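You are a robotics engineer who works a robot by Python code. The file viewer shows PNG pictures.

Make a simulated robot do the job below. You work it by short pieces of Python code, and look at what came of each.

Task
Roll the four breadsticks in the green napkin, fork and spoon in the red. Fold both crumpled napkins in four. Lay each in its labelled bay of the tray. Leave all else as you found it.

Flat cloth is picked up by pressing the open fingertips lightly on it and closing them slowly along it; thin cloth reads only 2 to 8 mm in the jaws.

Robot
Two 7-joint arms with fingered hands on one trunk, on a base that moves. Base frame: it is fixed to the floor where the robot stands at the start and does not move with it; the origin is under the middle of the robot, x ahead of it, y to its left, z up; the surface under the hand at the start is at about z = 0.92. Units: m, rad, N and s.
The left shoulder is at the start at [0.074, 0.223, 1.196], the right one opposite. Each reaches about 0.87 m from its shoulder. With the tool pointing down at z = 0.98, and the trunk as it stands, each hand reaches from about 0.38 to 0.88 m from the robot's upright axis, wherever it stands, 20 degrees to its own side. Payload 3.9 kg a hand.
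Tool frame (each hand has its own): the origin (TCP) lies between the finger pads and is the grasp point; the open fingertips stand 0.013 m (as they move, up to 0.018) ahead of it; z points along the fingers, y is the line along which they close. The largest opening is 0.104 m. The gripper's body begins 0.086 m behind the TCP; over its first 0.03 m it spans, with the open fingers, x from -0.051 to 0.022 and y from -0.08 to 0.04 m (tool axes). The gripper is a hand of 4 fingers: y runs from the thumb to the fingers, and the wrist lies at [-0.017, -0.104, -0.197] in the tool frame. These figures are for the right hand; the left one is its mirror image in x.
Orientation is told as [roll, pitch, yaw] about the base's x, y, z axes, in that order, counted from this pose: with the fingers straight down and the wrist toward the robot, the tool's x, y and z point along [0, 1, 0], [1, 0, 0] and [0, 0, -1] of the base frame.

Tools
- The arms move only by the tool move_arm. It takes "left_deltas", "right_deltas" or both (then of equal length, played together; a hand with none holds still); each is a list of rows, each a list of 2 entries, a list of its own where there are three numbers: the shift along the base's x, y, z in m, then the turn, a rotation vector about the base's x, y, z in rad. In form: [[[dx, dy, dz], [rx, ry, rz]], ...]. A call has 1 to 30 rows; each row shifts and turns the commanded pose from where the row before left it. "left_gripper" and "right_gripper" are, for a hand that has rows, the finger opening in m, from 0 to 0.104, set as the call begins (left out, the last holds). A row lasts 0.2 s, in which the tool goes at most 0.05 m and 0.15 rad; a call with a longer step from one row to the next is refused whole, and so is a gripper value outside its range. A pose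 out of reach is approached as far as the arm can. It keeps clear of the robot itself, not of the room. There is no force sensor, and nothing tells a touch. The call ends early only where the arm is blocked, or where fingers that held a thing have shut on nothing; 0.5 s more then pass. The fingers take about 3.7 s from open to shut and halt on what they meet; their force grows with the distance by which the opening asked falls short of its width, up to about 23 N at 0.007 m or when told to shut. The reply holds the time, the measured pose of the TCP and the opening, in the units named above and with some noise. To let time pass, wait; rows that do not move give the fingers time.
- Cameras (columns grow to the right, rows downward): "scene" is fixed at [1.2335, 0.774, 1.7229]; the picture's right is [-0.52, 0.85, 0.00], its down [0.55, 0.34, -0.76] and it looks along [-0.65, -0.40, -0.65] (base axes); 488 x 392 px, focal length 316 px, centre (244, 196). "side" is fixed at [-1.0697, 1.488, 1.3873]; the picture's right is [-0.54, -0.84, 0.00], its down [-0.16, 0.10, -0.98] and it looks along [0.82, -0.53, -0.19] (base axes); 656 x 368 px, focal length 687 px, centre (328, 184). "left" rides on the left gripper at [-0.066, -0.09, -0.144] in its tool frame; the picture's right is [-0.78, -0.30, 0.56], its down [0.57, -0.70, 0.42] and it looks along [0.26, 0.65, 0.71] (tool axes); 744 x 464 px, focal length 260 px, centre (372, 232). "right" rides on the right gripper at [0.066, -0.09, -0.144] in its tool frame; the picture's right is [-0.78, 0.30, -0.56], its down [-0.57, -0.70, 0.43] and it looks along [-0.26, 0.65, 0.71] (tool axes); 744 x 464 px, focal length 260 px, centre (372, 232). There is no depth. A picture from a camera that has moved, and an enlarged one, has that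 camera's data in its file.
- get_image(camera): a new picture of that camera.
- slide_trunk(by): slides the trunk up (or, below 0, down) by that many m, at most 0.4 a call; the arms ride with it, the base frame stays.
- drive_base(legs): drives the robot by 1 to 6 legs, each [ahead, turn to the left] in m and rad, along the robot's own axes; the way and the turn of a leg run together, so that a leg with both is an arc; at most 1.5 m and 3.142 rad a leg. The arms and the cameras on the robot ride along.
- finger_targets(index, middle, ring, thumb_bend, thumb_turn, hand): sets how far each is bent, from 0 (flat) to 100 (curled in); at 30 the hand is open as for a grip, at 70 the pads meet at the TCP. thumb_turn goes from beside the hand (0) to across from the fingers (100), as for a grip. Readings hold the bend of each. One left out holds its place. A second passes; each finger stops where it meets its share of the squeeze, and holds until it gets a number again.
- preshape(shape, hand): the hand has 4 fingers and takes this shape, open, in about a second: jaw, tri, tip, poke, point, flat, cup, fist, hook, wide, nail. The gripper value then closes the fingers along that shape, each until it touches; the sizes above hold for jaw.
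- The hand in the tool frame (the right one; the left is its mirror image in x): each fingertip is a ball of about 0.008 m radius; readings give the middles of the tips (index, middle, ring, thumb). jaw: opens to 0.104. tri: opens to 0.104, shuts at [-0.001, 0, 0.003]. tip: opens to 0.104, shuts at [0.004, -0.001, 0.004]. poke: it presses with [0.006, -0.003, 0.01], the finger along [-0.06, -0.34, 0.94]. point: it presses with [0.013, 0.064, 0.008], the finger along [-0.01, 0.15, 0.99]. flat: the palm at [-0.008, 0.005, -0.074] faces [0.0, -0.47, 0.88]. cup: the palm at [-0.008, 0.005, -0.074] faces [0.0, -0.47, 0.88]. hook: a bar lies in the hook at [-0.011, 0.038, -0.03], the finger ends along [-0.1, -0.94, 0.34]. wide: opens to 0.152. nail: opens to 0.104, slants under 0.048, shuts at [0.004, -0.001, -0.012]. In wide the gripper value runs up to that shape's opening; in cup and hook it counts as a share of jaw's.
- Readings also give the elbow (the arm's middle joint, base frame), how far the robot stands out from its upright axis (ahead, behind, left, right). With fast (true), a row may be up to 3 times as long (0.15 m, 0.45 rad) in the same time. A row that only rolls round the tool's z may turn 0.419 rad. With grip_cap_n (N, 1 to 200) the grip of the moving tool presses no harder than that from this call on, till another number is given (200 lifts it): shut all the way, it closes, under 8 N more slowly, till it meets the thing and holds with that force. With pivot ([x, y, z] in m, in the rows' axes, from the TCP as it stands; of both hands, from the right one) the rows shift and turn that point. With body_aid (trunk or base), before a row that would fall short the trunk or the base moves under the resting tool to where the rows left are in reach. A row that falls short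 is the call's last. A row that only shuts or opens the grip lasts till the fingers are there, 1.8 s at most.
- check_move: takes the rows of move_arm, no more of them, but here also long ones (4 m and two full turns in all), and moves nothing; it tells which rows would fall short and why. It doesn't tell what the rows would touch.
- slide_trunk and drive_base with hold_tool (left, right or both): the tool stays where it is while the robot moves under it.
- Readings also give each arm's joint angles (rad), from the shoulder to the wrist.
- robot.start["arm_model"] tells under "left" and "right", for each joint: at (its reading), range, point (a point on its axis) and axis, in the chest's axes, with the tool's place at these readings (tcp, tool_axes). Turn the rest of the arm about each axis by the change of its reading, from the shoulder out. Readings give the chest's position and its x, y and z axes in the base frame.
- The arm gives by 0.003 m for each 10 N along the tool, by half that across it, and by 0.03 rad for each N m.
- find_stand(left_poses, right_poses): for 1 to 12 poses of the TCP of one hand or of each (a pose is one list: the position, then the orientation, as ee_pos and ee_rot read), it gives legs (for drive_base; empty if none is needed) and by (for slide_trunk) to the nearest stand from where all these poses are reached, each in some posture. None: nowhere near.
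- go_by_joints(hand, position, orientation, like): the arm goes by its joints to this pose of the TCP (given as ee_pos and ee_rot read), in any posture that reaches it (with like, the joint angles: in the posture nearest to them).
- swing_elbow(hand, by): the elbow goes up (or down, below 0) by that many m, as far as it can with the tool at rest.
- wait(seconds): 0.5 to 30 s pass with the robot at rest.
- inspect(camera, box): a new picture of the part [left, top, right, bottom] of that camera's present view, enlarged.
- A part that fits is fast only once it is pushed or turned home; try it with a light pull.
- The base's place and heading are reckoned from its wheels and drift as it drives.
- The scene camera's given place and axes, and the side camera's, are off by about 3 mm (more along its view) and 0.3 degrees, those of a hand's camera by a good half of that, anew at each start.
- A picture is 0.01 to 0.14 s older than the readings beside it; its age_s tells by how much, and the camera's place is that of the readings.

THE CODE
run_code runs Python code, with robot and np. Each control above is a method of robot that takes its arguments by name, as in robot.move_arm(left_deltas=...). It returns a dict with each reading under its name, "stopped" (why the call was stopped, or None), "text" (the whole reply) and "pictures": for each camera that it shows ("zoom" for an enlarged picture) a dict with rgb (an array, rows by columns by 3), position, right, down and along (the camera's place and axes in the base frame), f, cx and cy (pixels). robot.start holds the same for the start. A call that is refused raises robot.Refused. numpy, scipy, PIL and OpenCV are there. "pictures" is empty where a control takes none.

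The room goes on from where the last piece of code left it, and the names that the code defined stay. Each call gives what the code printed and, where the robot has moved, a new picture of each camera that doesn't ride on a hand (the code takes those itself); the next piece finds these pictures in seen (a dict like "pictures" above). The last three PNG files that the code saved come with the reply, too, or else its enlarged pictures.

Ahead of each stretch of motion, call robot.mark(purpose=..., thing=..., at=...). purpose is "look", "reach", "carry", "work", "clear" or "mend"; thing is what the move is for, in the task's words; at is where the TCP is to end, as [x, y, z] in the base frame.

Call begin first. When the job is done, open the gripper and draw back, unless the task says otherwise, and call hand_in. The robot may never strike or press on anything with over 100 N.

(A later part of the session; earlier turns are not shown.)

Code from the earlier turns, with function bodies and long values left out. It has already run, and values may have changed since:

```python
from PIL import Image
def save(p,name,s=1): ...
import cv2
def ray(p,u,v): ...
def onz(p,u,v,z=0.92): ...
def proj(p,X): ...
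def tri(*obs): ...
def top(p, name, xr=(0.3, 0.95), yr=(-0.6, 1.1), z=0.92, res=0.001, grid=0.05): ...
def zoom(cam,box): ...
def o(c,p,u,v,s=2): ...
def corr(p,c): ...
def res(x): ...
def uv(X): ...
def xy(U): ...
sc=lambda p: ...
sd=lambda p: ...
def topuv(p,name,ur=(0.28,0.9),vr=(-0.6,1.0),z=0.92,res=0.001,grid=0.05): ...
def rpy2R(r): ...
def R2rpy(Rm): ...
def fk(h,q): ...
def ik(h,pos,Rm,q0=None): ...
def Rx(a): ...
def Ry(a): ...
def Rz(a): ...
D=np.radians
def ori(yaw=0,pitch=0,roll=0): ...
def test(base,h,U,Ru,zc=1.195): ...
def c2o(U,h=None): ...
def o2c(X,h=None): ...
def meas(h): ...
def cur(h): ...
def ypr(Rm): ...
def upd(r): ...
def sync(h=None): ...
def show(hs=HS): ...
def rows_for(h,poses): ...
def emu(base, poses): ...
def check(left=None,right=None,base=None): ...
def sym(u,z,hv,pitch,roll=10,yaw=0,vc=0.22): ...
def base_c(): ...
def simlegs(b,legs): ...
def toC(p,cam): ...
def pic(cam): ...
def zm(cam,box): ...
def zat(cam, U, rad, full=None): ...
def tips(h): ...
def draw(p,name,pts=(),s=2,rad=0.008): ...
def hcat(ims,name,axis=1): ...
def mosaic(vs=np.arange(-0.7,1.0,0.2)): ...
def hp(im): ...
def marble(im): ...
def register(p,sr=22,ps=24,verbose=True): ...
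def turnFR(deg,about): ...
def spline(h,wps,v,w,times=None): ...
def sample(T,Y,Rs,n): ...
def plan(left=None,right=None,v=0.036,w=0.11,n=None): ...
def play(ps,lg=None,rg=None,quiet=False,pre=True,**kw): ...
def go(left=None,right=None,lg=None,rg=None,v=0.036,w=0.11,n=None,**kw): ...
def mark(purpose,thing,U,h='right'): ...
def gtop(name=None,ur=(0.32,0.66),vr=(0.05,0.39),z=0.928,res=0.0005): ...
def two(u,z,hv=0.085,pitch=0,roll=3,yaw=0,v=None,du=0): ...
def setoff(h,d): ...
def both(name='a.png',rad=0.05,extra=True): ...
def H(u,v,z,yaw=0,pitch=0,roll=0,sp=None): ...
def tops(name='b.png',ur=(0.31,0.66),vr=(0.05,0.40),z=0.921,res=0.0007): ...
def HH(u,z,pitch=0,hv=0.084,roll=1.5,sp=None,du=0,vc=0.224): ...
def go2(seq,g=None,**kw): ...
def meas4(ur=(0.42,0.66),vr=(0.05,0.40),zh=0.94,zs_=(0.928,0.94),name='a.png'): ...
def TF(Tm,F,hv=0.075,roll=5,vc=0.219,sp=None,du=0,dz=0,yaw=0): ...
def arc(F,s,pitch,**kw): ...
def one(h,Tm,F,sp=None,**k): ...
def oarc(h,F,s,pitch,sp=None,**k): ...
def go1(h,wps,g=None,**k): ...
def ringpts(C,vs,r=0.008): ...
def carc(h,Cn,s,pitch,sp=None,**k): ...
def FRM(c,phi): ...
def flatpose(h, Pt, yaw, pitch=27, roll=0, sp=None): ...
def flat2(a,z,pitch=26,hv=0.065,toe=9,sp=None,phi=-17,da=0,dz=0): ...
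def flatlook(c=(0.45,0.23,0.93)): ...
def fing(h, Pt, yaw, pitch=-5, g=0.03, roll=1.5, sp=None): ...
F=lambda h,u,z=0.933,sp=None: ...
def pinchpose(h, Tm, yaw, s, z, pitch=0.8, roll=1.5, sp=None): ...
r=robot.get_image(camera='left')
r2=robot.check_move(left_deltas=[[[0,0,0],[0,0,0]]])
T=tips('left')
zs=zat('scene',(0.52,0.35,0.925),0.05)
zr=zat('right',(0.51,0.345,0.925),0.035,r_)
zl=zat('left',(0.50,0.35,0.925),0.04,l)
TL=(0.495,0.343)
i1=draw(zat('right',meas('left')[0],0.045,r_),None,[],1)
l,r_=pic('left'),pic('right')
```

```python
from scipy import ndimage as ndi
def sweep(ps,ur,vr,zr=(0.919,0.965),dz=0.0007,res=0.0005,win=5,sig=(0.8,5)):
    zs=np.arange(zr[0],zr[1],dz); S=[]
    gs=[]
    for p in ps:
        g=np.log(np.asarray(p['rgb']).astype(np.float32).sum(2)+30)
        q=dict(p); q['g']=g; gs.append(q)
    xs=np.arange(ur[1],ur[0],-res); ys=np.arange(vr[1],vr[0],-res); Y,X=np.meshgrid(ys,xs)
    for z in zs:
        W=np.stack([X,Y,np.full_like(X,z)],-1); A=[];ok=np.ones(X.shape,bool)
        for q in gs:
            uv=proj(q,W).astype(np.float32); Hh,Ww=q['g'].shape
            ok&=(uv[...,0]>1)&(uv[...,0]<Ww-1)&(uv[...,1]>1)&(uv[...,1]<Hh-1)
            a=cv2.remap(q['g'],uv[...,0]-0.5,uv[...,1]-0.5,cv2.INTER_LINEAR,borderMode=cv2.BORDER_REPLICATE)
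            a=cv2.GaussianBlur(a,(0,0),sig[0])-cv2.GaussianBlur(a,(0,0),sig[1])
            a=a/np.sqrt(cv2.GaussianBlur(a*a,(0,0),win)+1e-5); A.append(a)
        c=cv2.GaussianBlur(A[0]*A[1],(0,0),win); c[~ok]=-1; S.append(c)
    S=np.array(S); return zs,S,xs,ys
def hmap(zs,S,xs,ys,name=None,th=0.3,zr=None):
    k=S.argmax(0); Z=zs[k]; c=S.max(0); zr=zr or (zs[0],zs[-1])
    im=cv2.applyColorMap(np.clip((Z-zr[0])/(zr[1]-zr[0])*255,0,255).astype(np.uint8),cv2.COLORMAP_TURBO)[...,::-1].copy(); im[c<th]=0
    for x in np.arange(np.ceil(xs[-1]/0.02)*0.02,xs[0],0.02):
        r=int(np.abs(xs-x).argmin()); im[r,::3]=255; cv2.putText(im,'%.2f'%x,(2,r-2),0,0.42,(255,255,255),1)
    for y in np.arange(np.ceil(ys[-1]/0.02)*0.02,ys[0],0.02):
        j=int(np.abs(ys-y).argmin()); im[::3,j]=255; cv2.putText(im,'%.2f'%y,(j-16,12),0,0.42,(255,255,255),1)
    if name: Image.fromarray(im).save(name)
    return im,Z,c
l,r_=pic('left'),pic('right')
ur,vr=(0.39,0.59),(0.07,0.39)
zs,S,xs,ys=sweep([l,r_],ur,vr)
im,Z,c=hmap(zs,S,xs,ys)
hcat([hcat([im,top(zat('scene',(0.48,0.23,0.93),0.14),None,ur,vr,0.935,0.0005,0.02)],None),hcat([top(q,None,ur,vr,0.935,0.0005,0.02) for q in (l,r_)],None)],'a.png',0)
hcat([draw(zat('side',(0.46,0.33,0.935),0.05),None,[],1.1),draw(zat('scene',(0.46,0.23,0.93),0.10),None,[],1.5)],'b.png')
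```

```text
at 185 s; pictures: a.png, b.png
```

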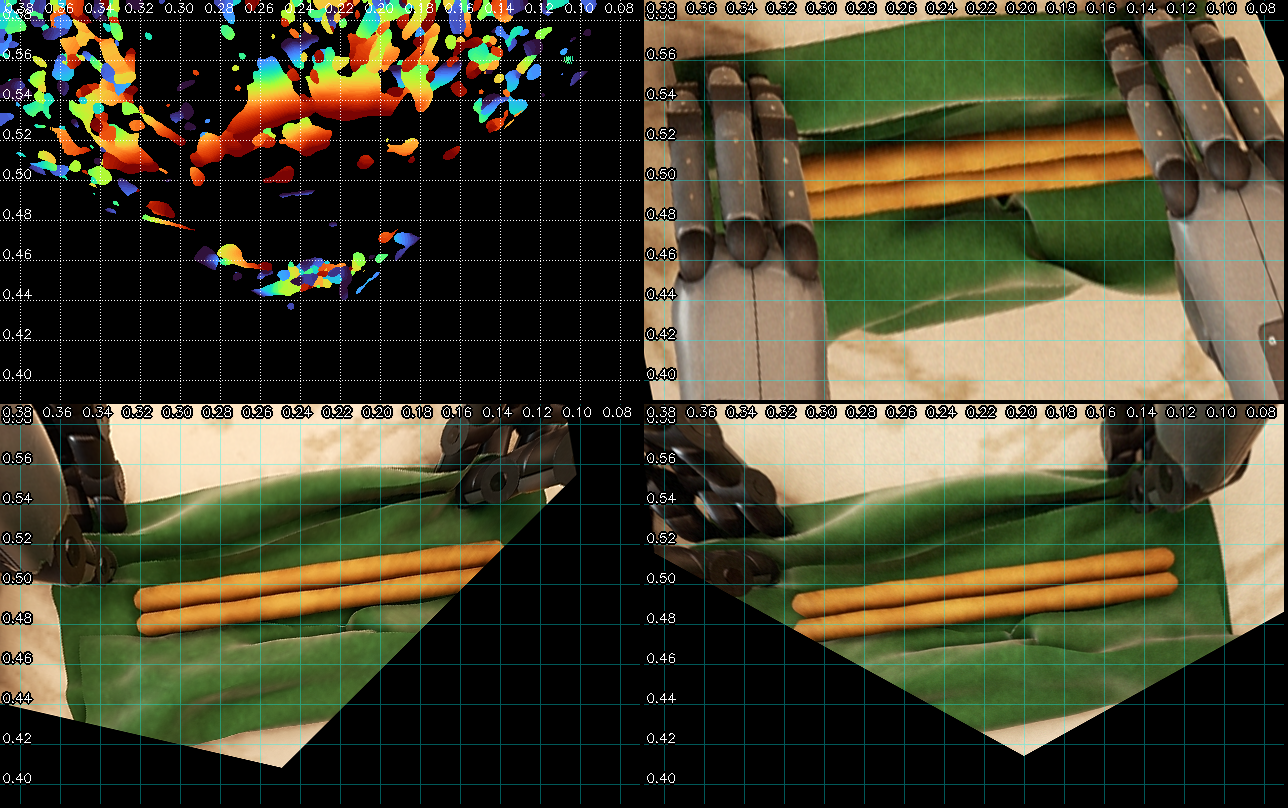

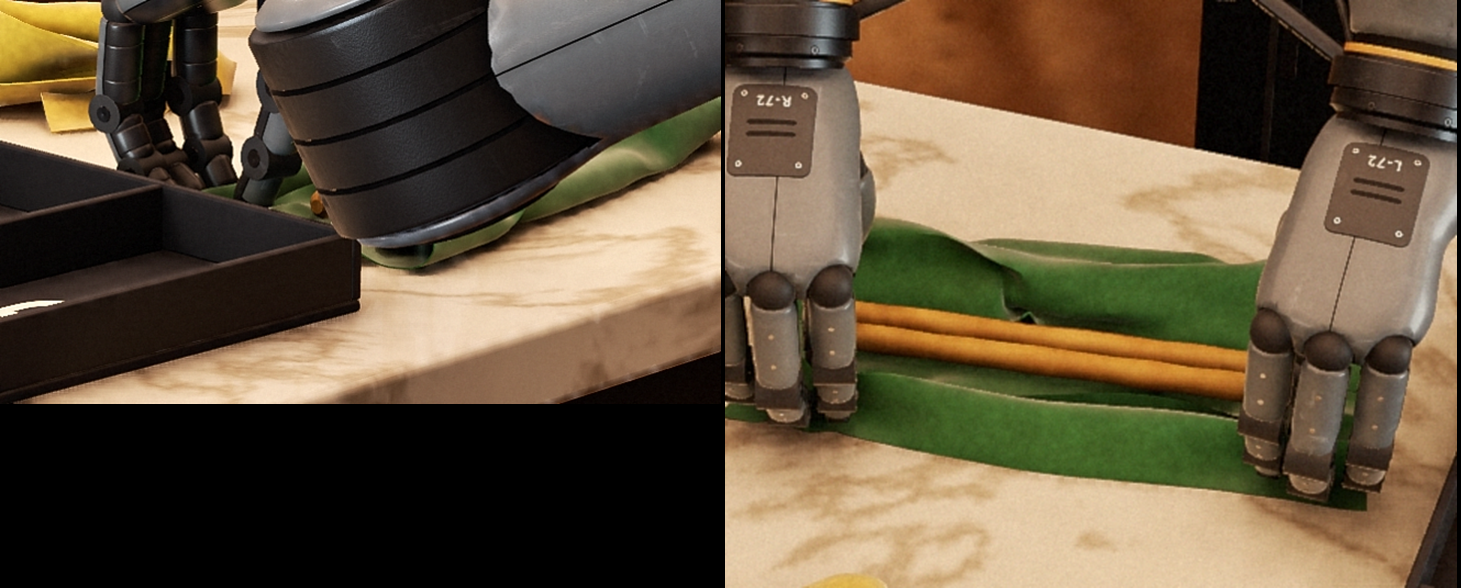

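```python
mark('work','green napkin',(0.49,0.14,0.952),'right')
go([H(0.525,0.344,0.9325,2,0.8,-1.5)],None,lg=0.0,n=3)
go([H(0.523,0.346,0.950,3,2,-1.5),H(0.503,0.347,0.958,4,4,-1.5)],[H(0.549,0.139,0.950,11,2,1.5),H(0.527,0.137,0.958,8,4,1.5)],v=0.012)
both()
```

```text
left t=186.2 [0.5234 0.3446 0.9334] [ 2.1  0.7 -1.8] err [-1.6  0.6  0.9] w 0.0029 bend [70.0, 71.0, 71.0, 69.0, 100.0] q [ 0.82  0.84 -0.92  1.87  0.58 -1.32  1.15] elb [0.18 0.62 1.08]
left t=187.6 [0.5023 0.3478 0.9587] [ 3.8  4.  -1.5] err [-0.7  0.8  0.7] w 0.0 bend [70.0, 71.0, 72.0, 70.0, 100.0] q [ 0.79  0.89 -0.9   2.    0.52 -1.39  1.22] elb [0.17 0.64 1.08]
right t=187.6 [0.5272 0.1376 0.9581] [7.9 4.1 1.7] err [0.2 0.6 0.1] w 0.0013 bend [70.0, 71.0, 72.0, 69.0, 100.0] q [ 1.05  0.94 -0.92  1.64 -2.24  1.12 -2.34] elb [ 0.21 -0.17  1.15]
at 188 s; pictures: scene, side, a.png, b.png
```

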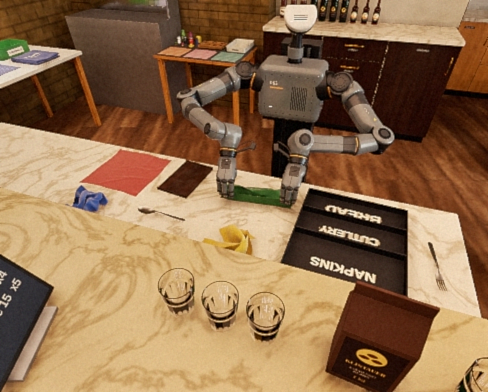

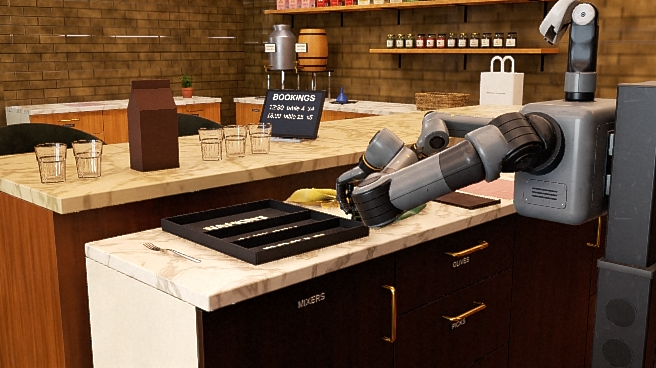

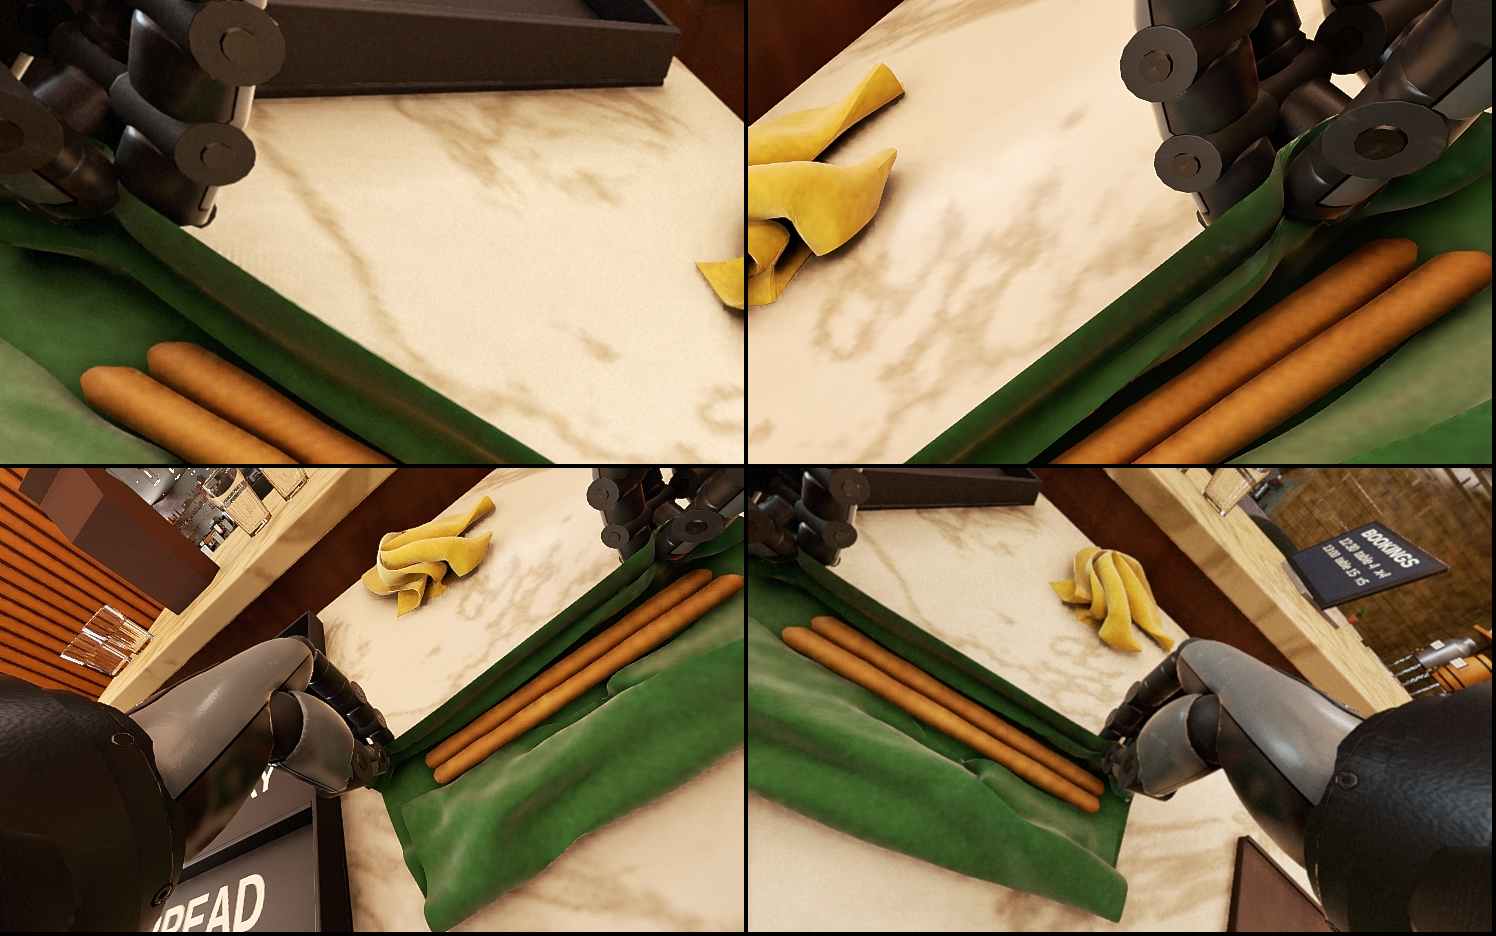

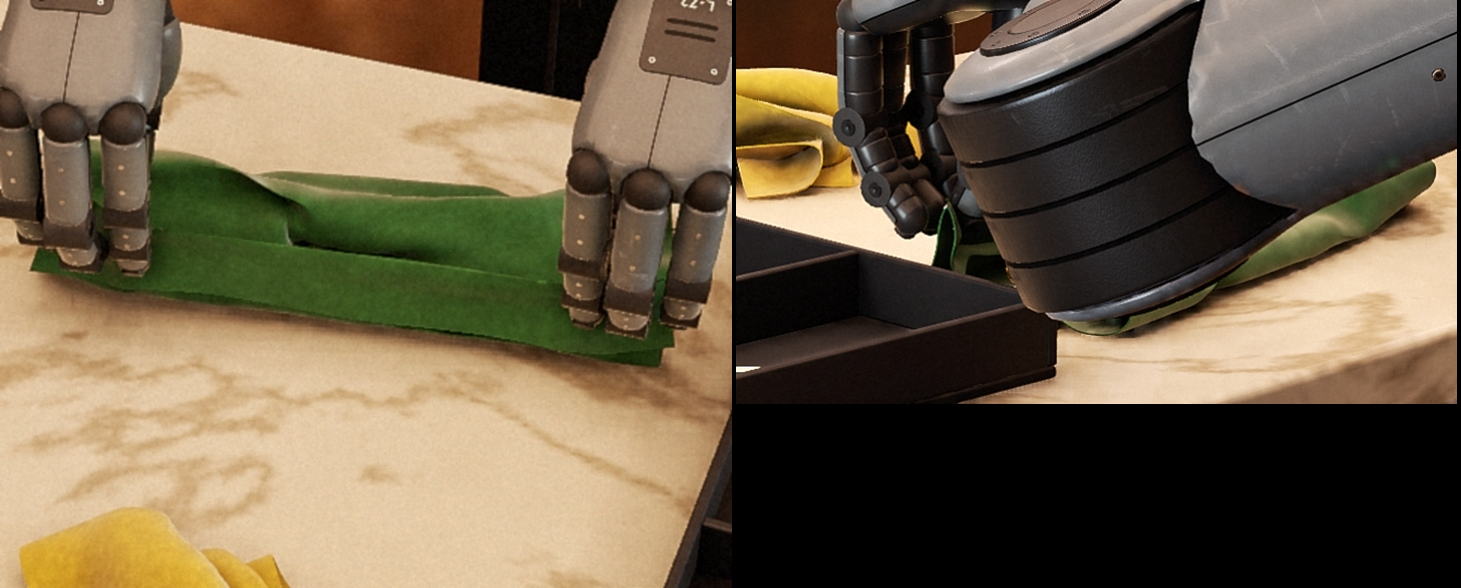

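```python
go([H(0.484,0.347,0.953,5,5,-1.5),H(0.473,0.346,0.943,5,5,-1.5)],[H(0.507,0.137,0.956,6,5,1.5),H(0.495,0.137,0.949,6,5,1.5)],v=0.012)
mark('clear','green napkin',(0.48,0.145,0.985),'right')
go2([(H(0.473,0.346,0.944,5,5,-1.5),H(0.495,0.137,0.950,6,5,1.5))],g=0.016,n=2)
go2([(H(0.473,0.344,0.962,5,4,-1.5),H(0.494,0.138,0.968,6,4,1.5)),(H(0.466,0.325,0.985,5,2,-1.5),H(0.482,0.145,0.988,6,2,1.5))],g=0.04,v=0.016)
both()
meas4(ur=(0.38,0.56),vr=(0.07,0.39),zh=0.94,zs_=(0.93,0.945),name='c.png')
```

```text
left t=189.0 [0.4728 0.346  0.9432] [ 4.9  5.1 -1.7] err [-0.2 -0.   0.2] w 0.0 bend [70.0, 71.0, 72.0, 70.0, 100.0] q [ 0.72  0.92 -0.93  2.11  0.43 -1.41  1.3 ] elb [0.15 0.65 1.08]
right t=189.0 [0.4947 0.1372 0.9482] [6.  4.9 1.4] err [-0.3  0.2 -0.8] w 0.0013 bend [70.0, 71.0, 72.0, 69.0, 100.0] q [ 0.99  0.98 -0.9   1.79 -2.33  1.17 -2.22] elb [ 0.19 -0.18  1.14]
left t=190.2 [0.4727 0.3462 0.944 ] [ 4.9  5.  -1.7] err [-0.3  0.2 -0. ] w 0.0148 bend [64.0, 63.0, 64.0, 64.0, 100.0] q [ 0.72  0.92 -0.93  2.11  0.44 -1.41  1.3 ] elb [0.15 0.65 1.08]
right t=190.2 [0.495  0.137  0.9491] [6.  4.9 1.4] err [-0.  -0.  -0.9] w 0.0146 bend [64.0, 64.0, 64.0, 65.0, 100.0] q [ 0.99  0.98 -0.9   1.78 -2.32  1.17 -2.22] elb [ 0.19 -0.18  1.14]
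left t=191.4 [0.4648 0.325  0.9849] [ 4.9  2.  -1.5] err [-1.2  0.  -0.1] w 0.0372 bend [55.0, 54.0, 54.0, 56.0, 100.0] q [ 0.82  0.87 -0.88  2.13  0.56 -1.55  1.28] elb [0.18 0.63 1.09]
right t=191.4 [0.4819 0.1452 0.9877] [6.  1.9 1.7] err [-0.1  0.2 -0.3] w 0.0374 bend [55.0, 55.0, 54.0, 56.0, 100.0] q [ 1.06  0.99 -0.87  1.8  -2.21  1.27 -2.24] elb [ 0.2  -0.18  1.16]
at 191 s; pictures: scene, side, a.png, b.png, c.png
```

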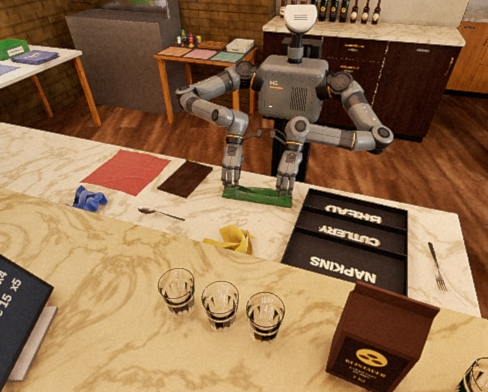

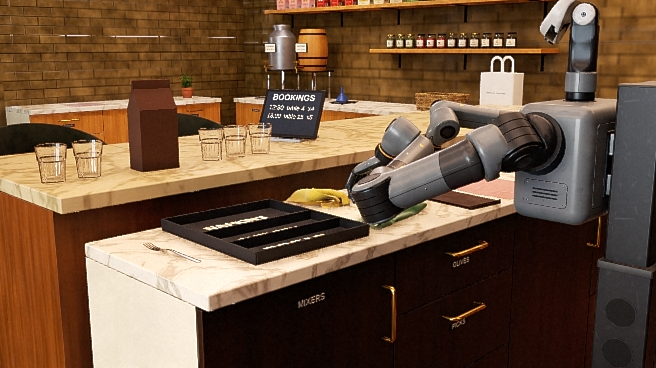

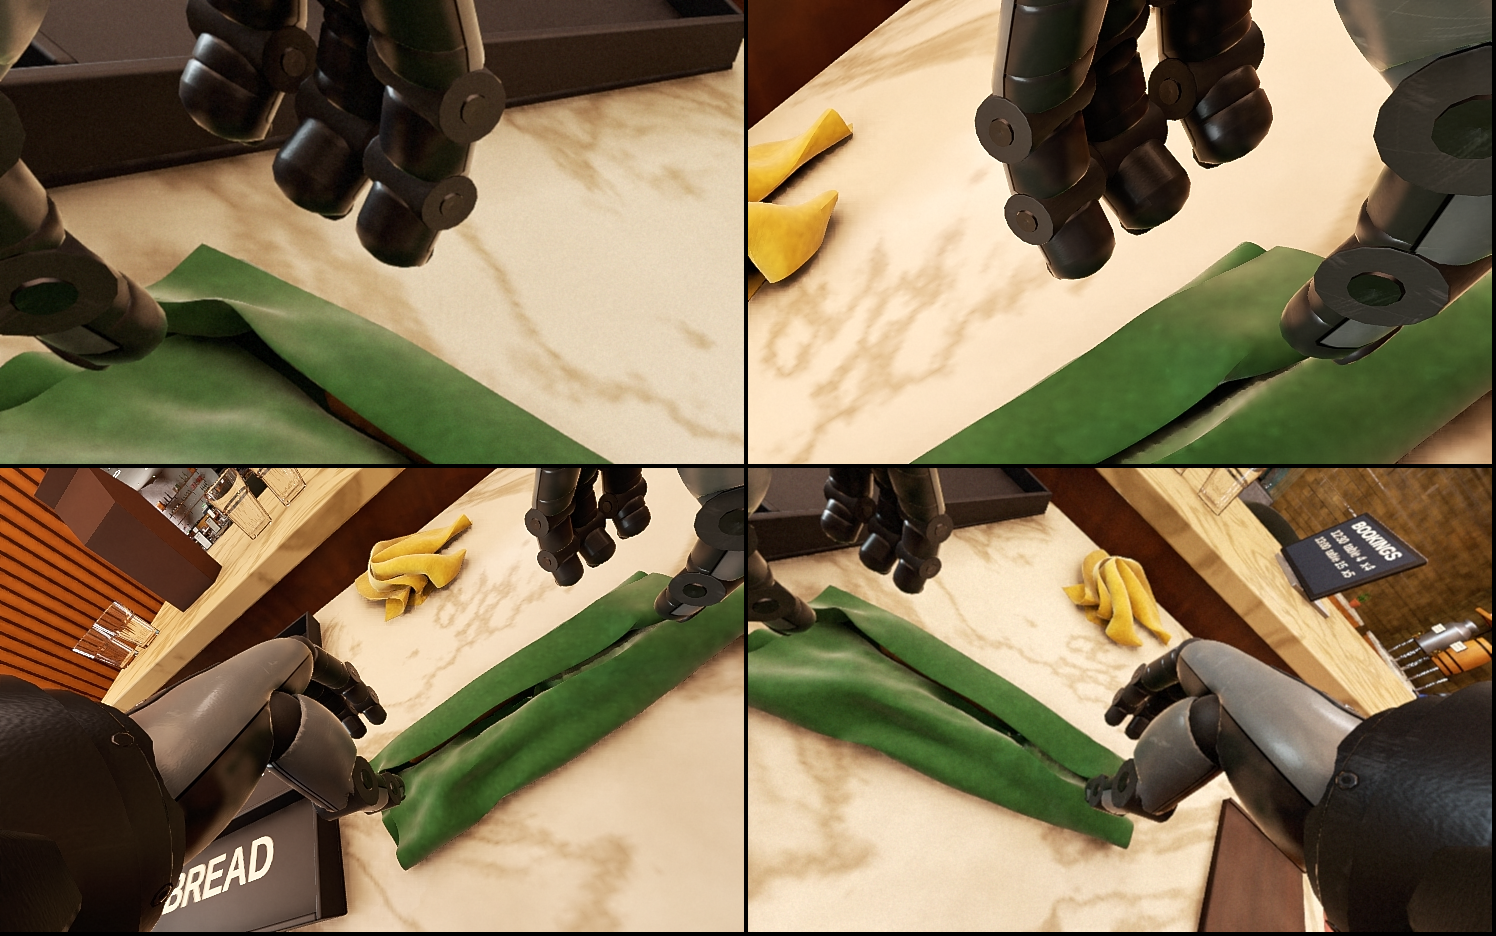

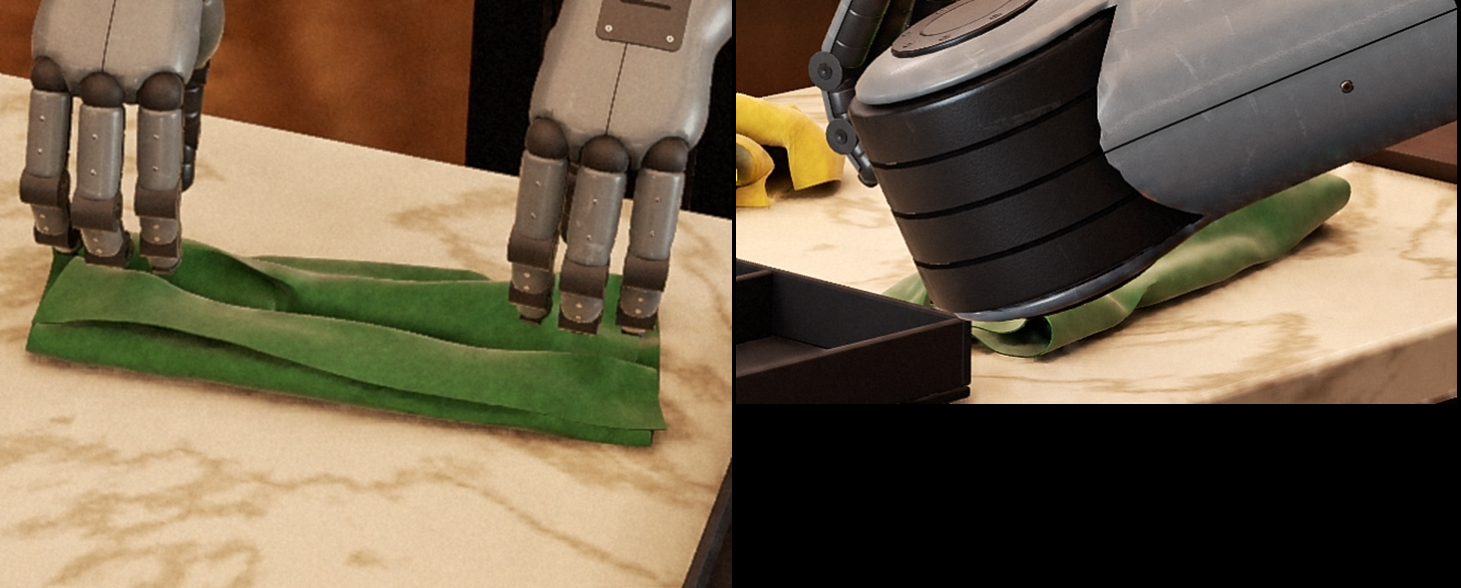

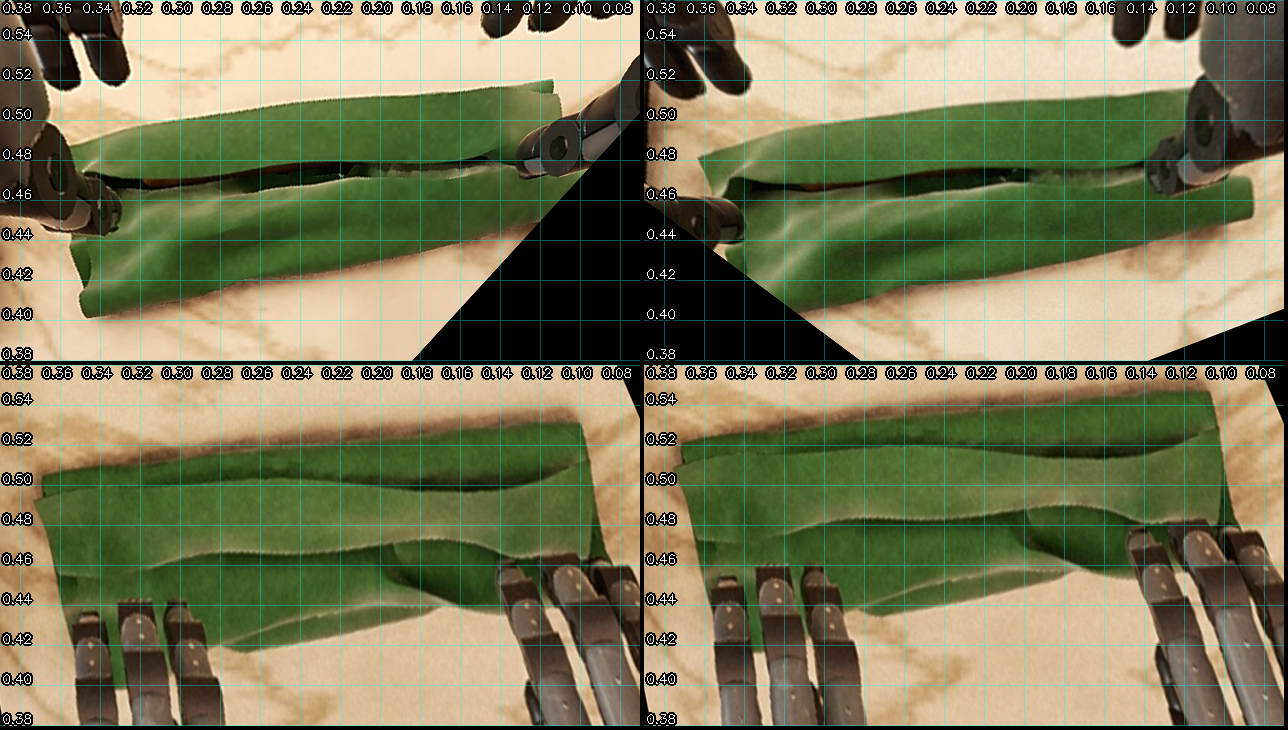

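```python
l,r_=pic('left'),pic('right')
a1=zat('left',(0.445,0.335,0.932),0.035,l); a2=zat('right',(0.445,0.325,0.932),0.04,r_)
a3=zat('left',(0.47,0.125,0.94),0.04,l); a4=zat('right',(0.47,0.12,0.94),0.035,r_)
hcat([hcat([draw(a1,None,[],1),draw(a2,None,[],1)],None),hcat([draw(a3,None,[],1),draw(a4,None,[],1)],None)],'a.png',0)
s1=zat('side',(0.44,0.35,0.93),0.02)
print(s1['position'],s1['right'],s1['f'])
pts=[(u,0.355,z) for u in (0.40,0.42,0.44,0.46,0.48,0.5) for z in (0.92,0.94)]
hcat([draw(s1,None,pts,1.5,0.0005),draw(zat('scene',(0.46,0.32,0.93),0.04),None,[],1.2)],'b.png')
```

```text
[-0.7258  1.6801  1.3874] [-0.7085 -0.7058  0.001 ] 4075.9
at 191 s; pictures: a.png, b.png
```

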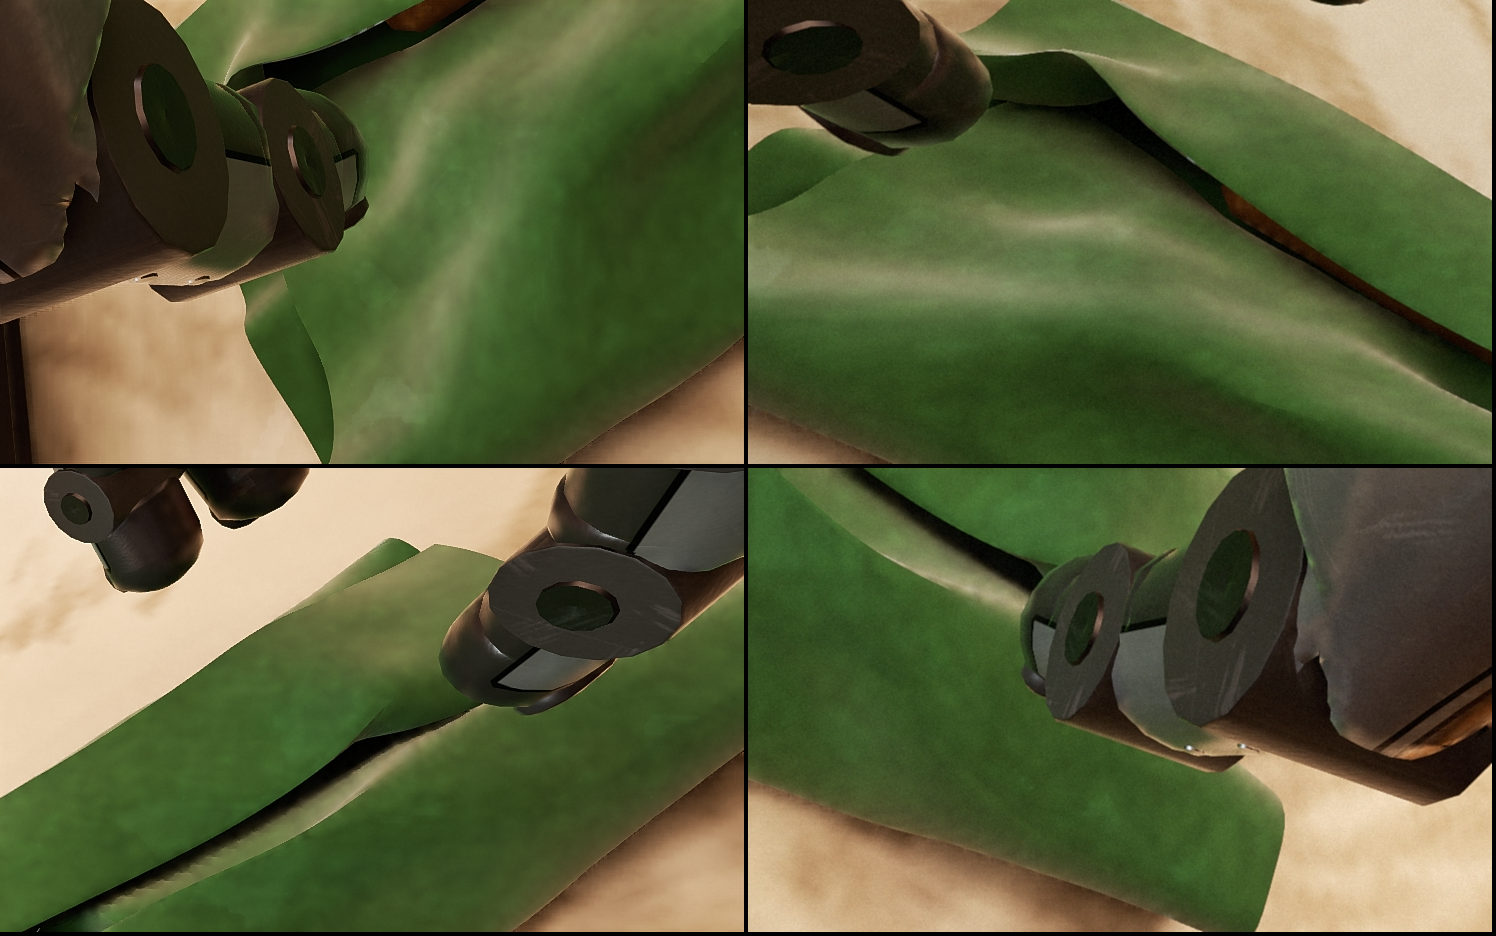

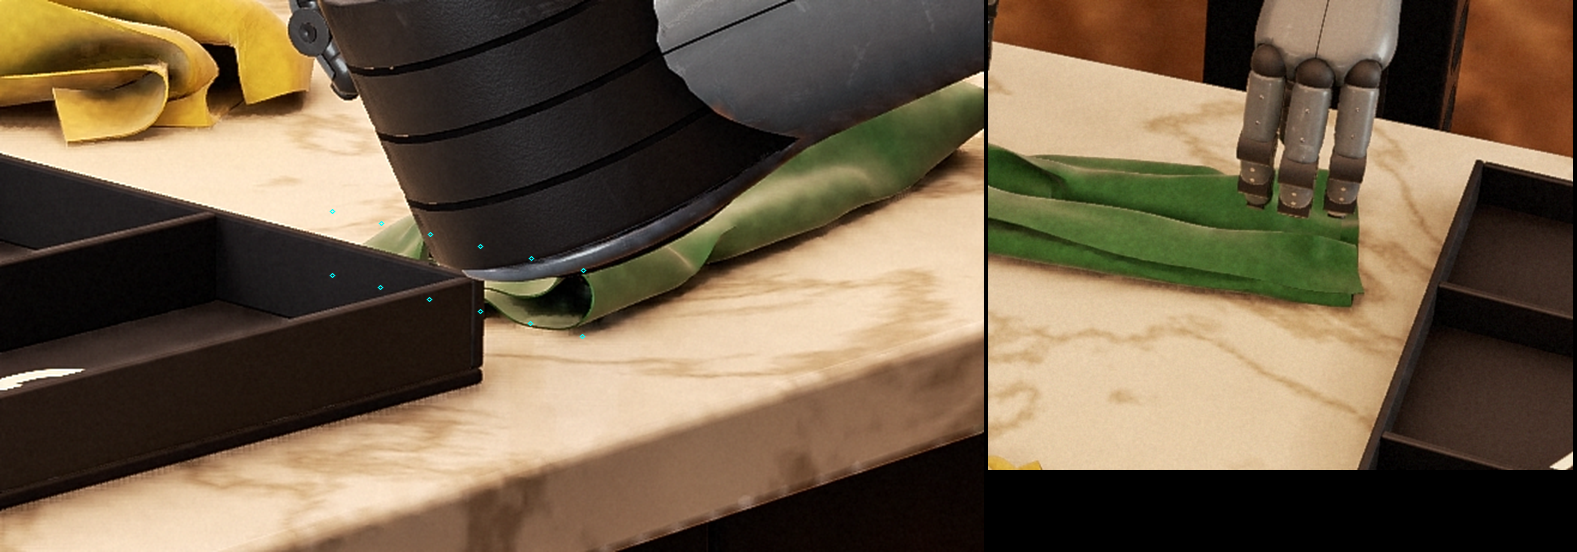

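```python
def tfp(h,Tm,F,v,yaw=0,roll=1.5,sp=None):
    # pose from thumb and finger tip centres (u,z) at lateral place v; returns pose, opening
    sg=1 if h=='right' else -1
    Tm=np.array(Tm,float);F=np.array(F,float); d=F-Tm; s=np.linalg.norm(d); g=max(s-0.0165,0)
    pitch=np.degrees(np.arctan2(d[1],d[0]))+1.0
    zt=np.array([np.sin(D(pitch)),-np.cos(D(pitch))]); c=(Tm+F)/2-0.0035*zt
    return H(c[0],v,c[1],yaw,pitch,sg*roll,sp),g
mark('reach','green napkin',(0.458,0.152,0.949),'right')
p1,g=tfp('right',(0.434,0.958),(0.478,0.966),0.152,6,2)
p2,g=tfp('right',(0.434,0.941),(0.479,0.949),0.152,6,2,0.4)
go(None,[p1,p2],rg=g,v=0.022)
print(np.round(tips('right'),4))
l,r_=pic('left'),pic('right')
hcat([hcat([draw(zat('left',(0.465,0.15,0.945),0.035,l),None,[],1),draw(zat('right',(0.465,0.16,0.945),0.03,r_),None,[],1)],None),hcat([draw(zat('scene',(0.47,0.15,0.945),0.04),None,[],1.18),draw(zat('side',(0.47,0.15,0.945),0.03),None,[],1.2)],None)],'a.png',0)
```

```text
right t=192.3 [0.4557 0.1529 0.9481] [ 6.  10.9  2. ] err [-0.1  0.9 -0.3] w 0.0277 bend [59.0, 59.0, 59.0, 60.0, 100.0] q [ 0.95  1.04 -0.92  2.01 -2.48  1.19 -2.03] elb [ 0.18 -0.19  1.14]
[[0.4777 0.164  0.9489]
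 [0.4793 0.1446 0.9483]
 [0.4809 0.1239 0.9507]
 [0.4349 0.1507 0.9409]]
at 192 s; pictures: scene, side, a.png
```

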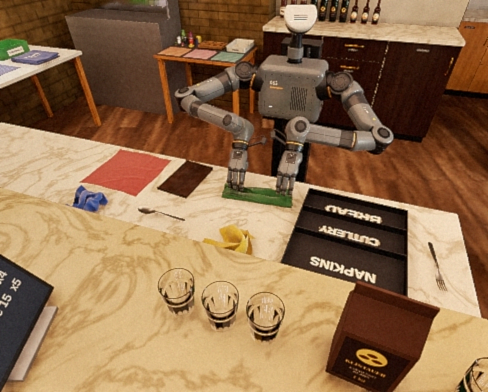

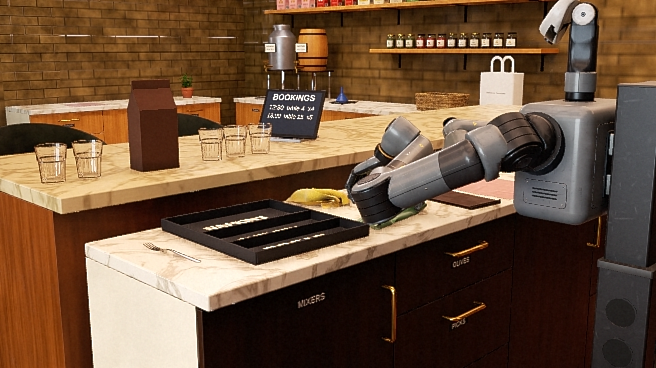

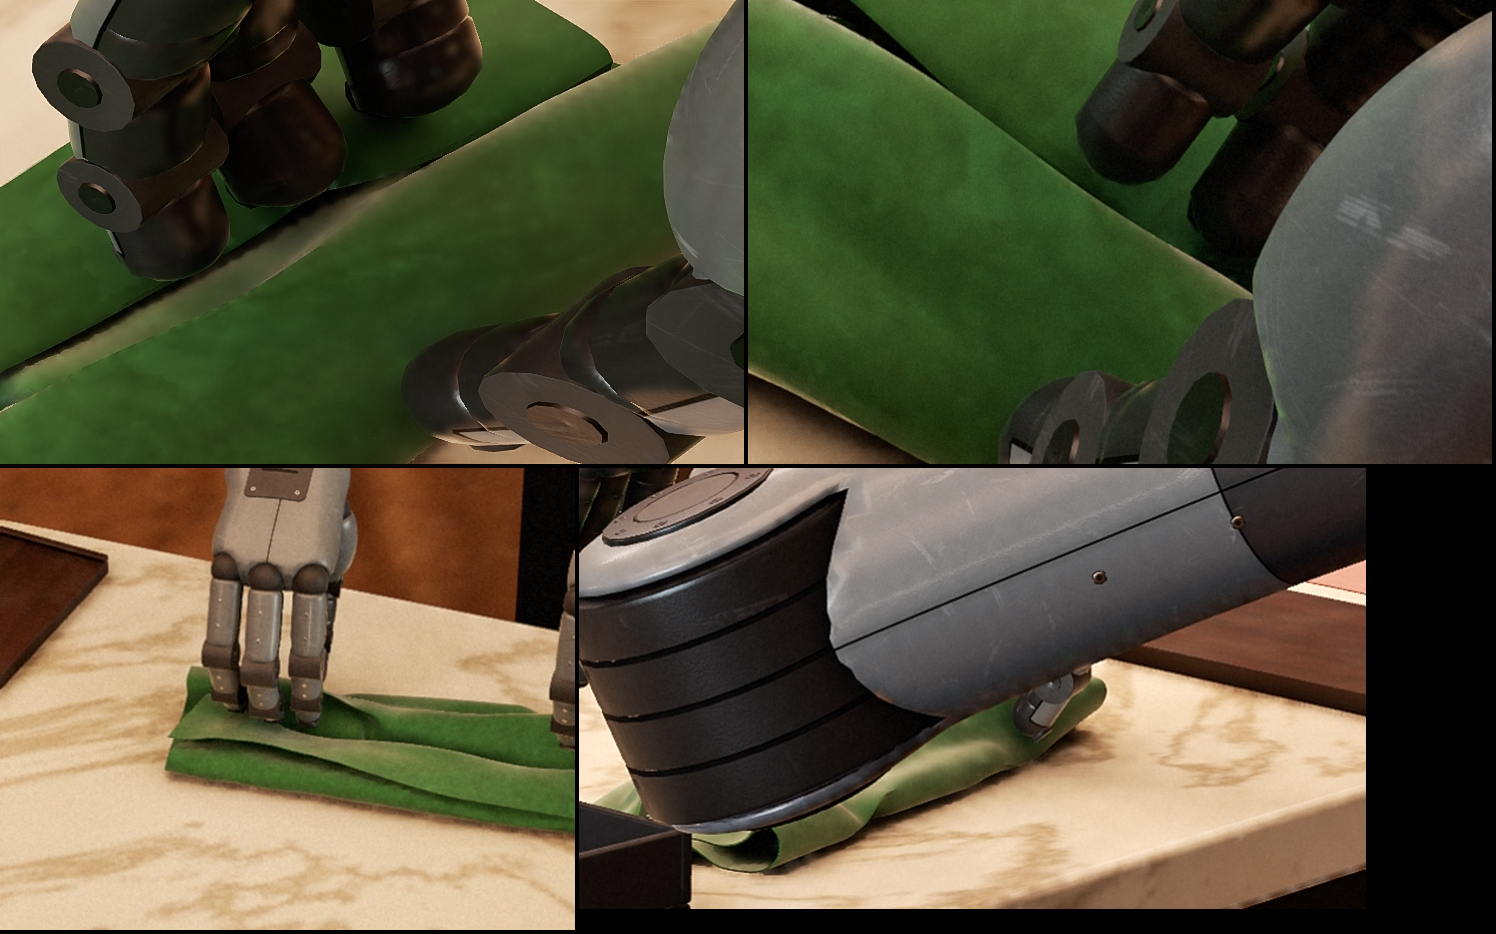

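```python
go(None,[H(0.467,0.153,0.9475,6,9,2)],rg=0.0,n=5,grip_cap_n=20)
l,r_=pic('left'),pic('right')
i1=draw(zat('left',(0.465,0.15,0.945),0.035,l),None,[],1)
mark('work','green napkin',(0.462,0.150,0.972),'right')
go(None,[H(0.462,0.150,0.972,6,8,2)],v=0.012)
l,r_=pic('left'),pic('right')
hcat([hcat([i1,draw(zat('left',(0.465,0.15,0.955),0.045,l),None,[],1)],None),hcat([draw(l,None,[],1),draw(r_,None,[],1)],None)],'a.png',0)
hcat([draw(zat('scene',(0.47,0.23,0.945),0.11),None,[],1.5),draw(zat('side',(0.47,0.25,0.945),0.06),None,[],1.1)],'b.png')
```

```text
right t=193.8 [0.4669 0.1533 0.9489] [5.9 9.1 2.1] err [-0.1  0.3  1.4] w 0.0 bend [66.0, 70.0, 72.0, 70.0, 100.0] q [ 0.97  1.01 -0.93  1.94 -2.43  1.18 -2.07] elb [ 0.19 -0.19  1.14]
right t=195.1 [0.4619 0.1499 0.972 ] [5.9 7.8 1.8] err [-0.1 -0.1 -0. ] w 0.0 bend [67.0, 70.0, 72.0, 70.0, 100.0] q [ 1.    1.04 -0.9   1.96 -2.36  1.23 -2.1 ] elb [ 0.19 -0.19  1.15]
at 196 s; pictures: scene, side, a.png, b.png
```

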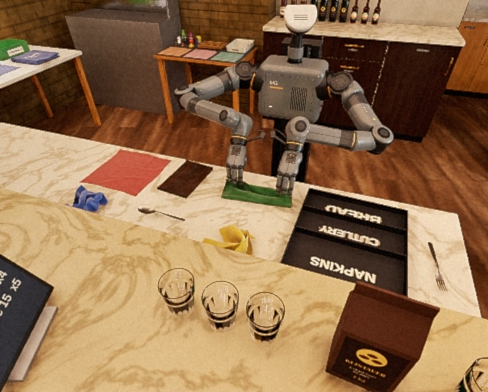

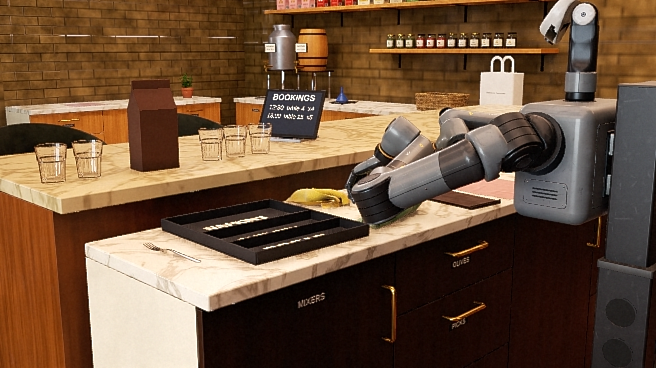

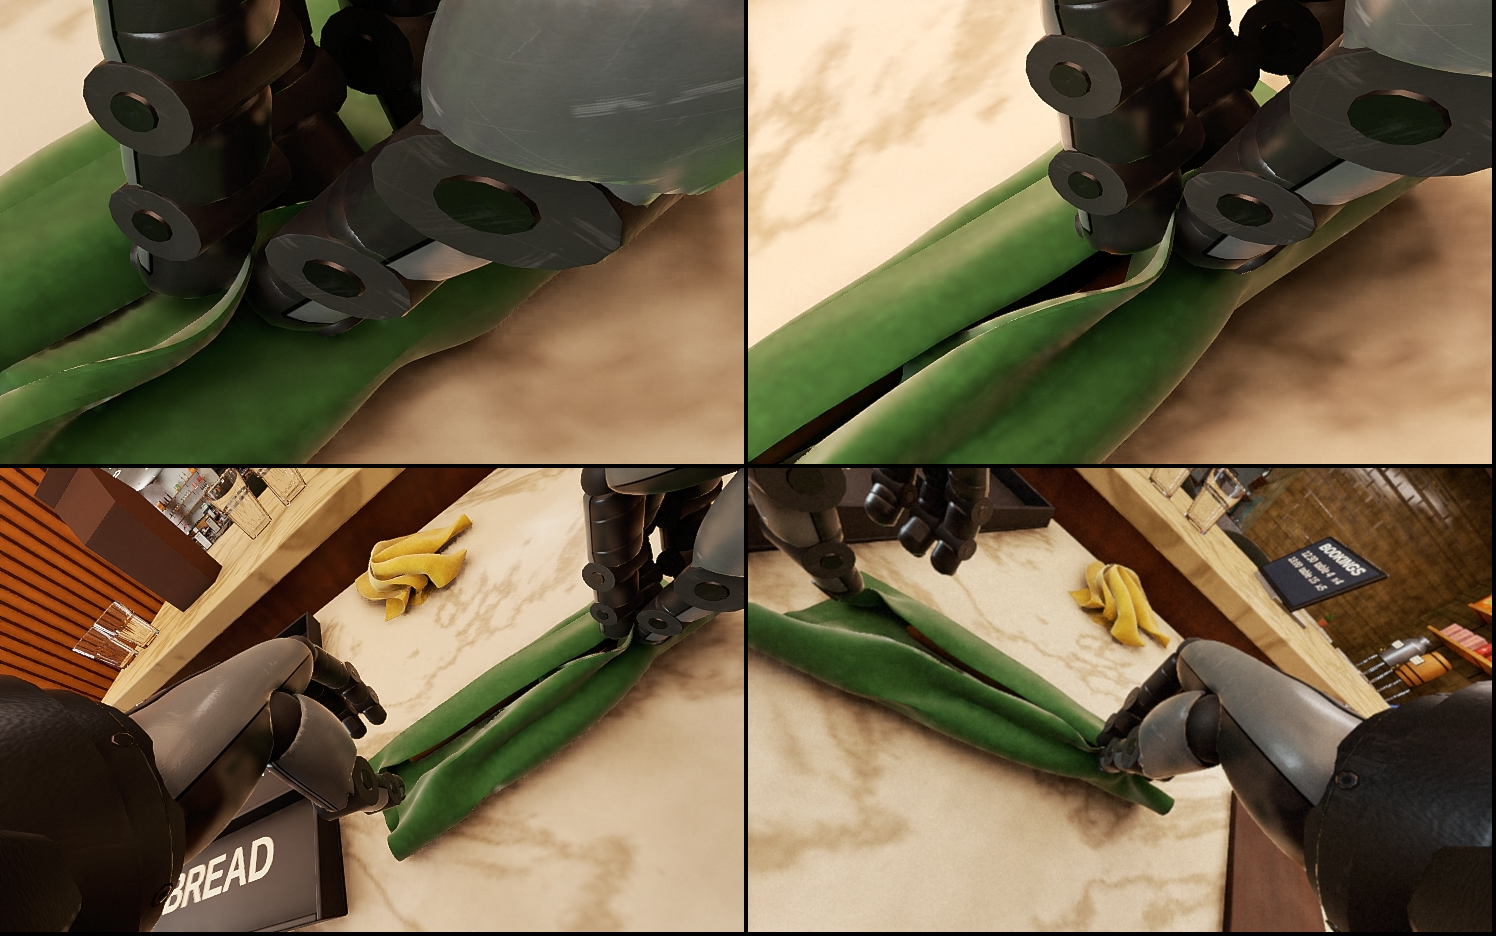

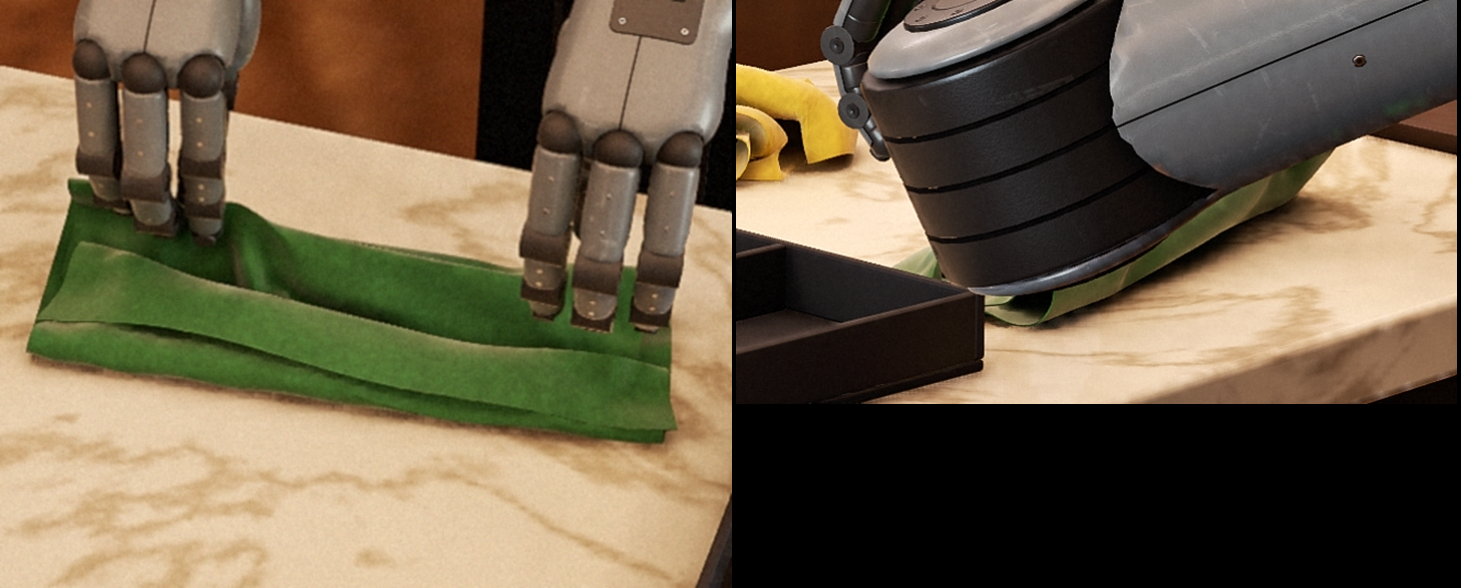

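```python
meas4(ur=(0.38,0.56),vr=(0.07,0.39),zh=0.945,zs_=(0.93,0.945),name='a.png')
a1=zat('left',(0.445,0.30,0.94),0.04,l); a2=zat('right',(0.445,0.31,0.94),0.04,r_)
hcat([draw(a1,None,[],1),draw(a2,None,[],1)],'b.png')
print(l['position'],r_['position'])
```

```text
[0.3764 0.2556 1.1263] [0.3481 0.2008 1.1055]
at 198 s; pictures: a.png, b.png
```

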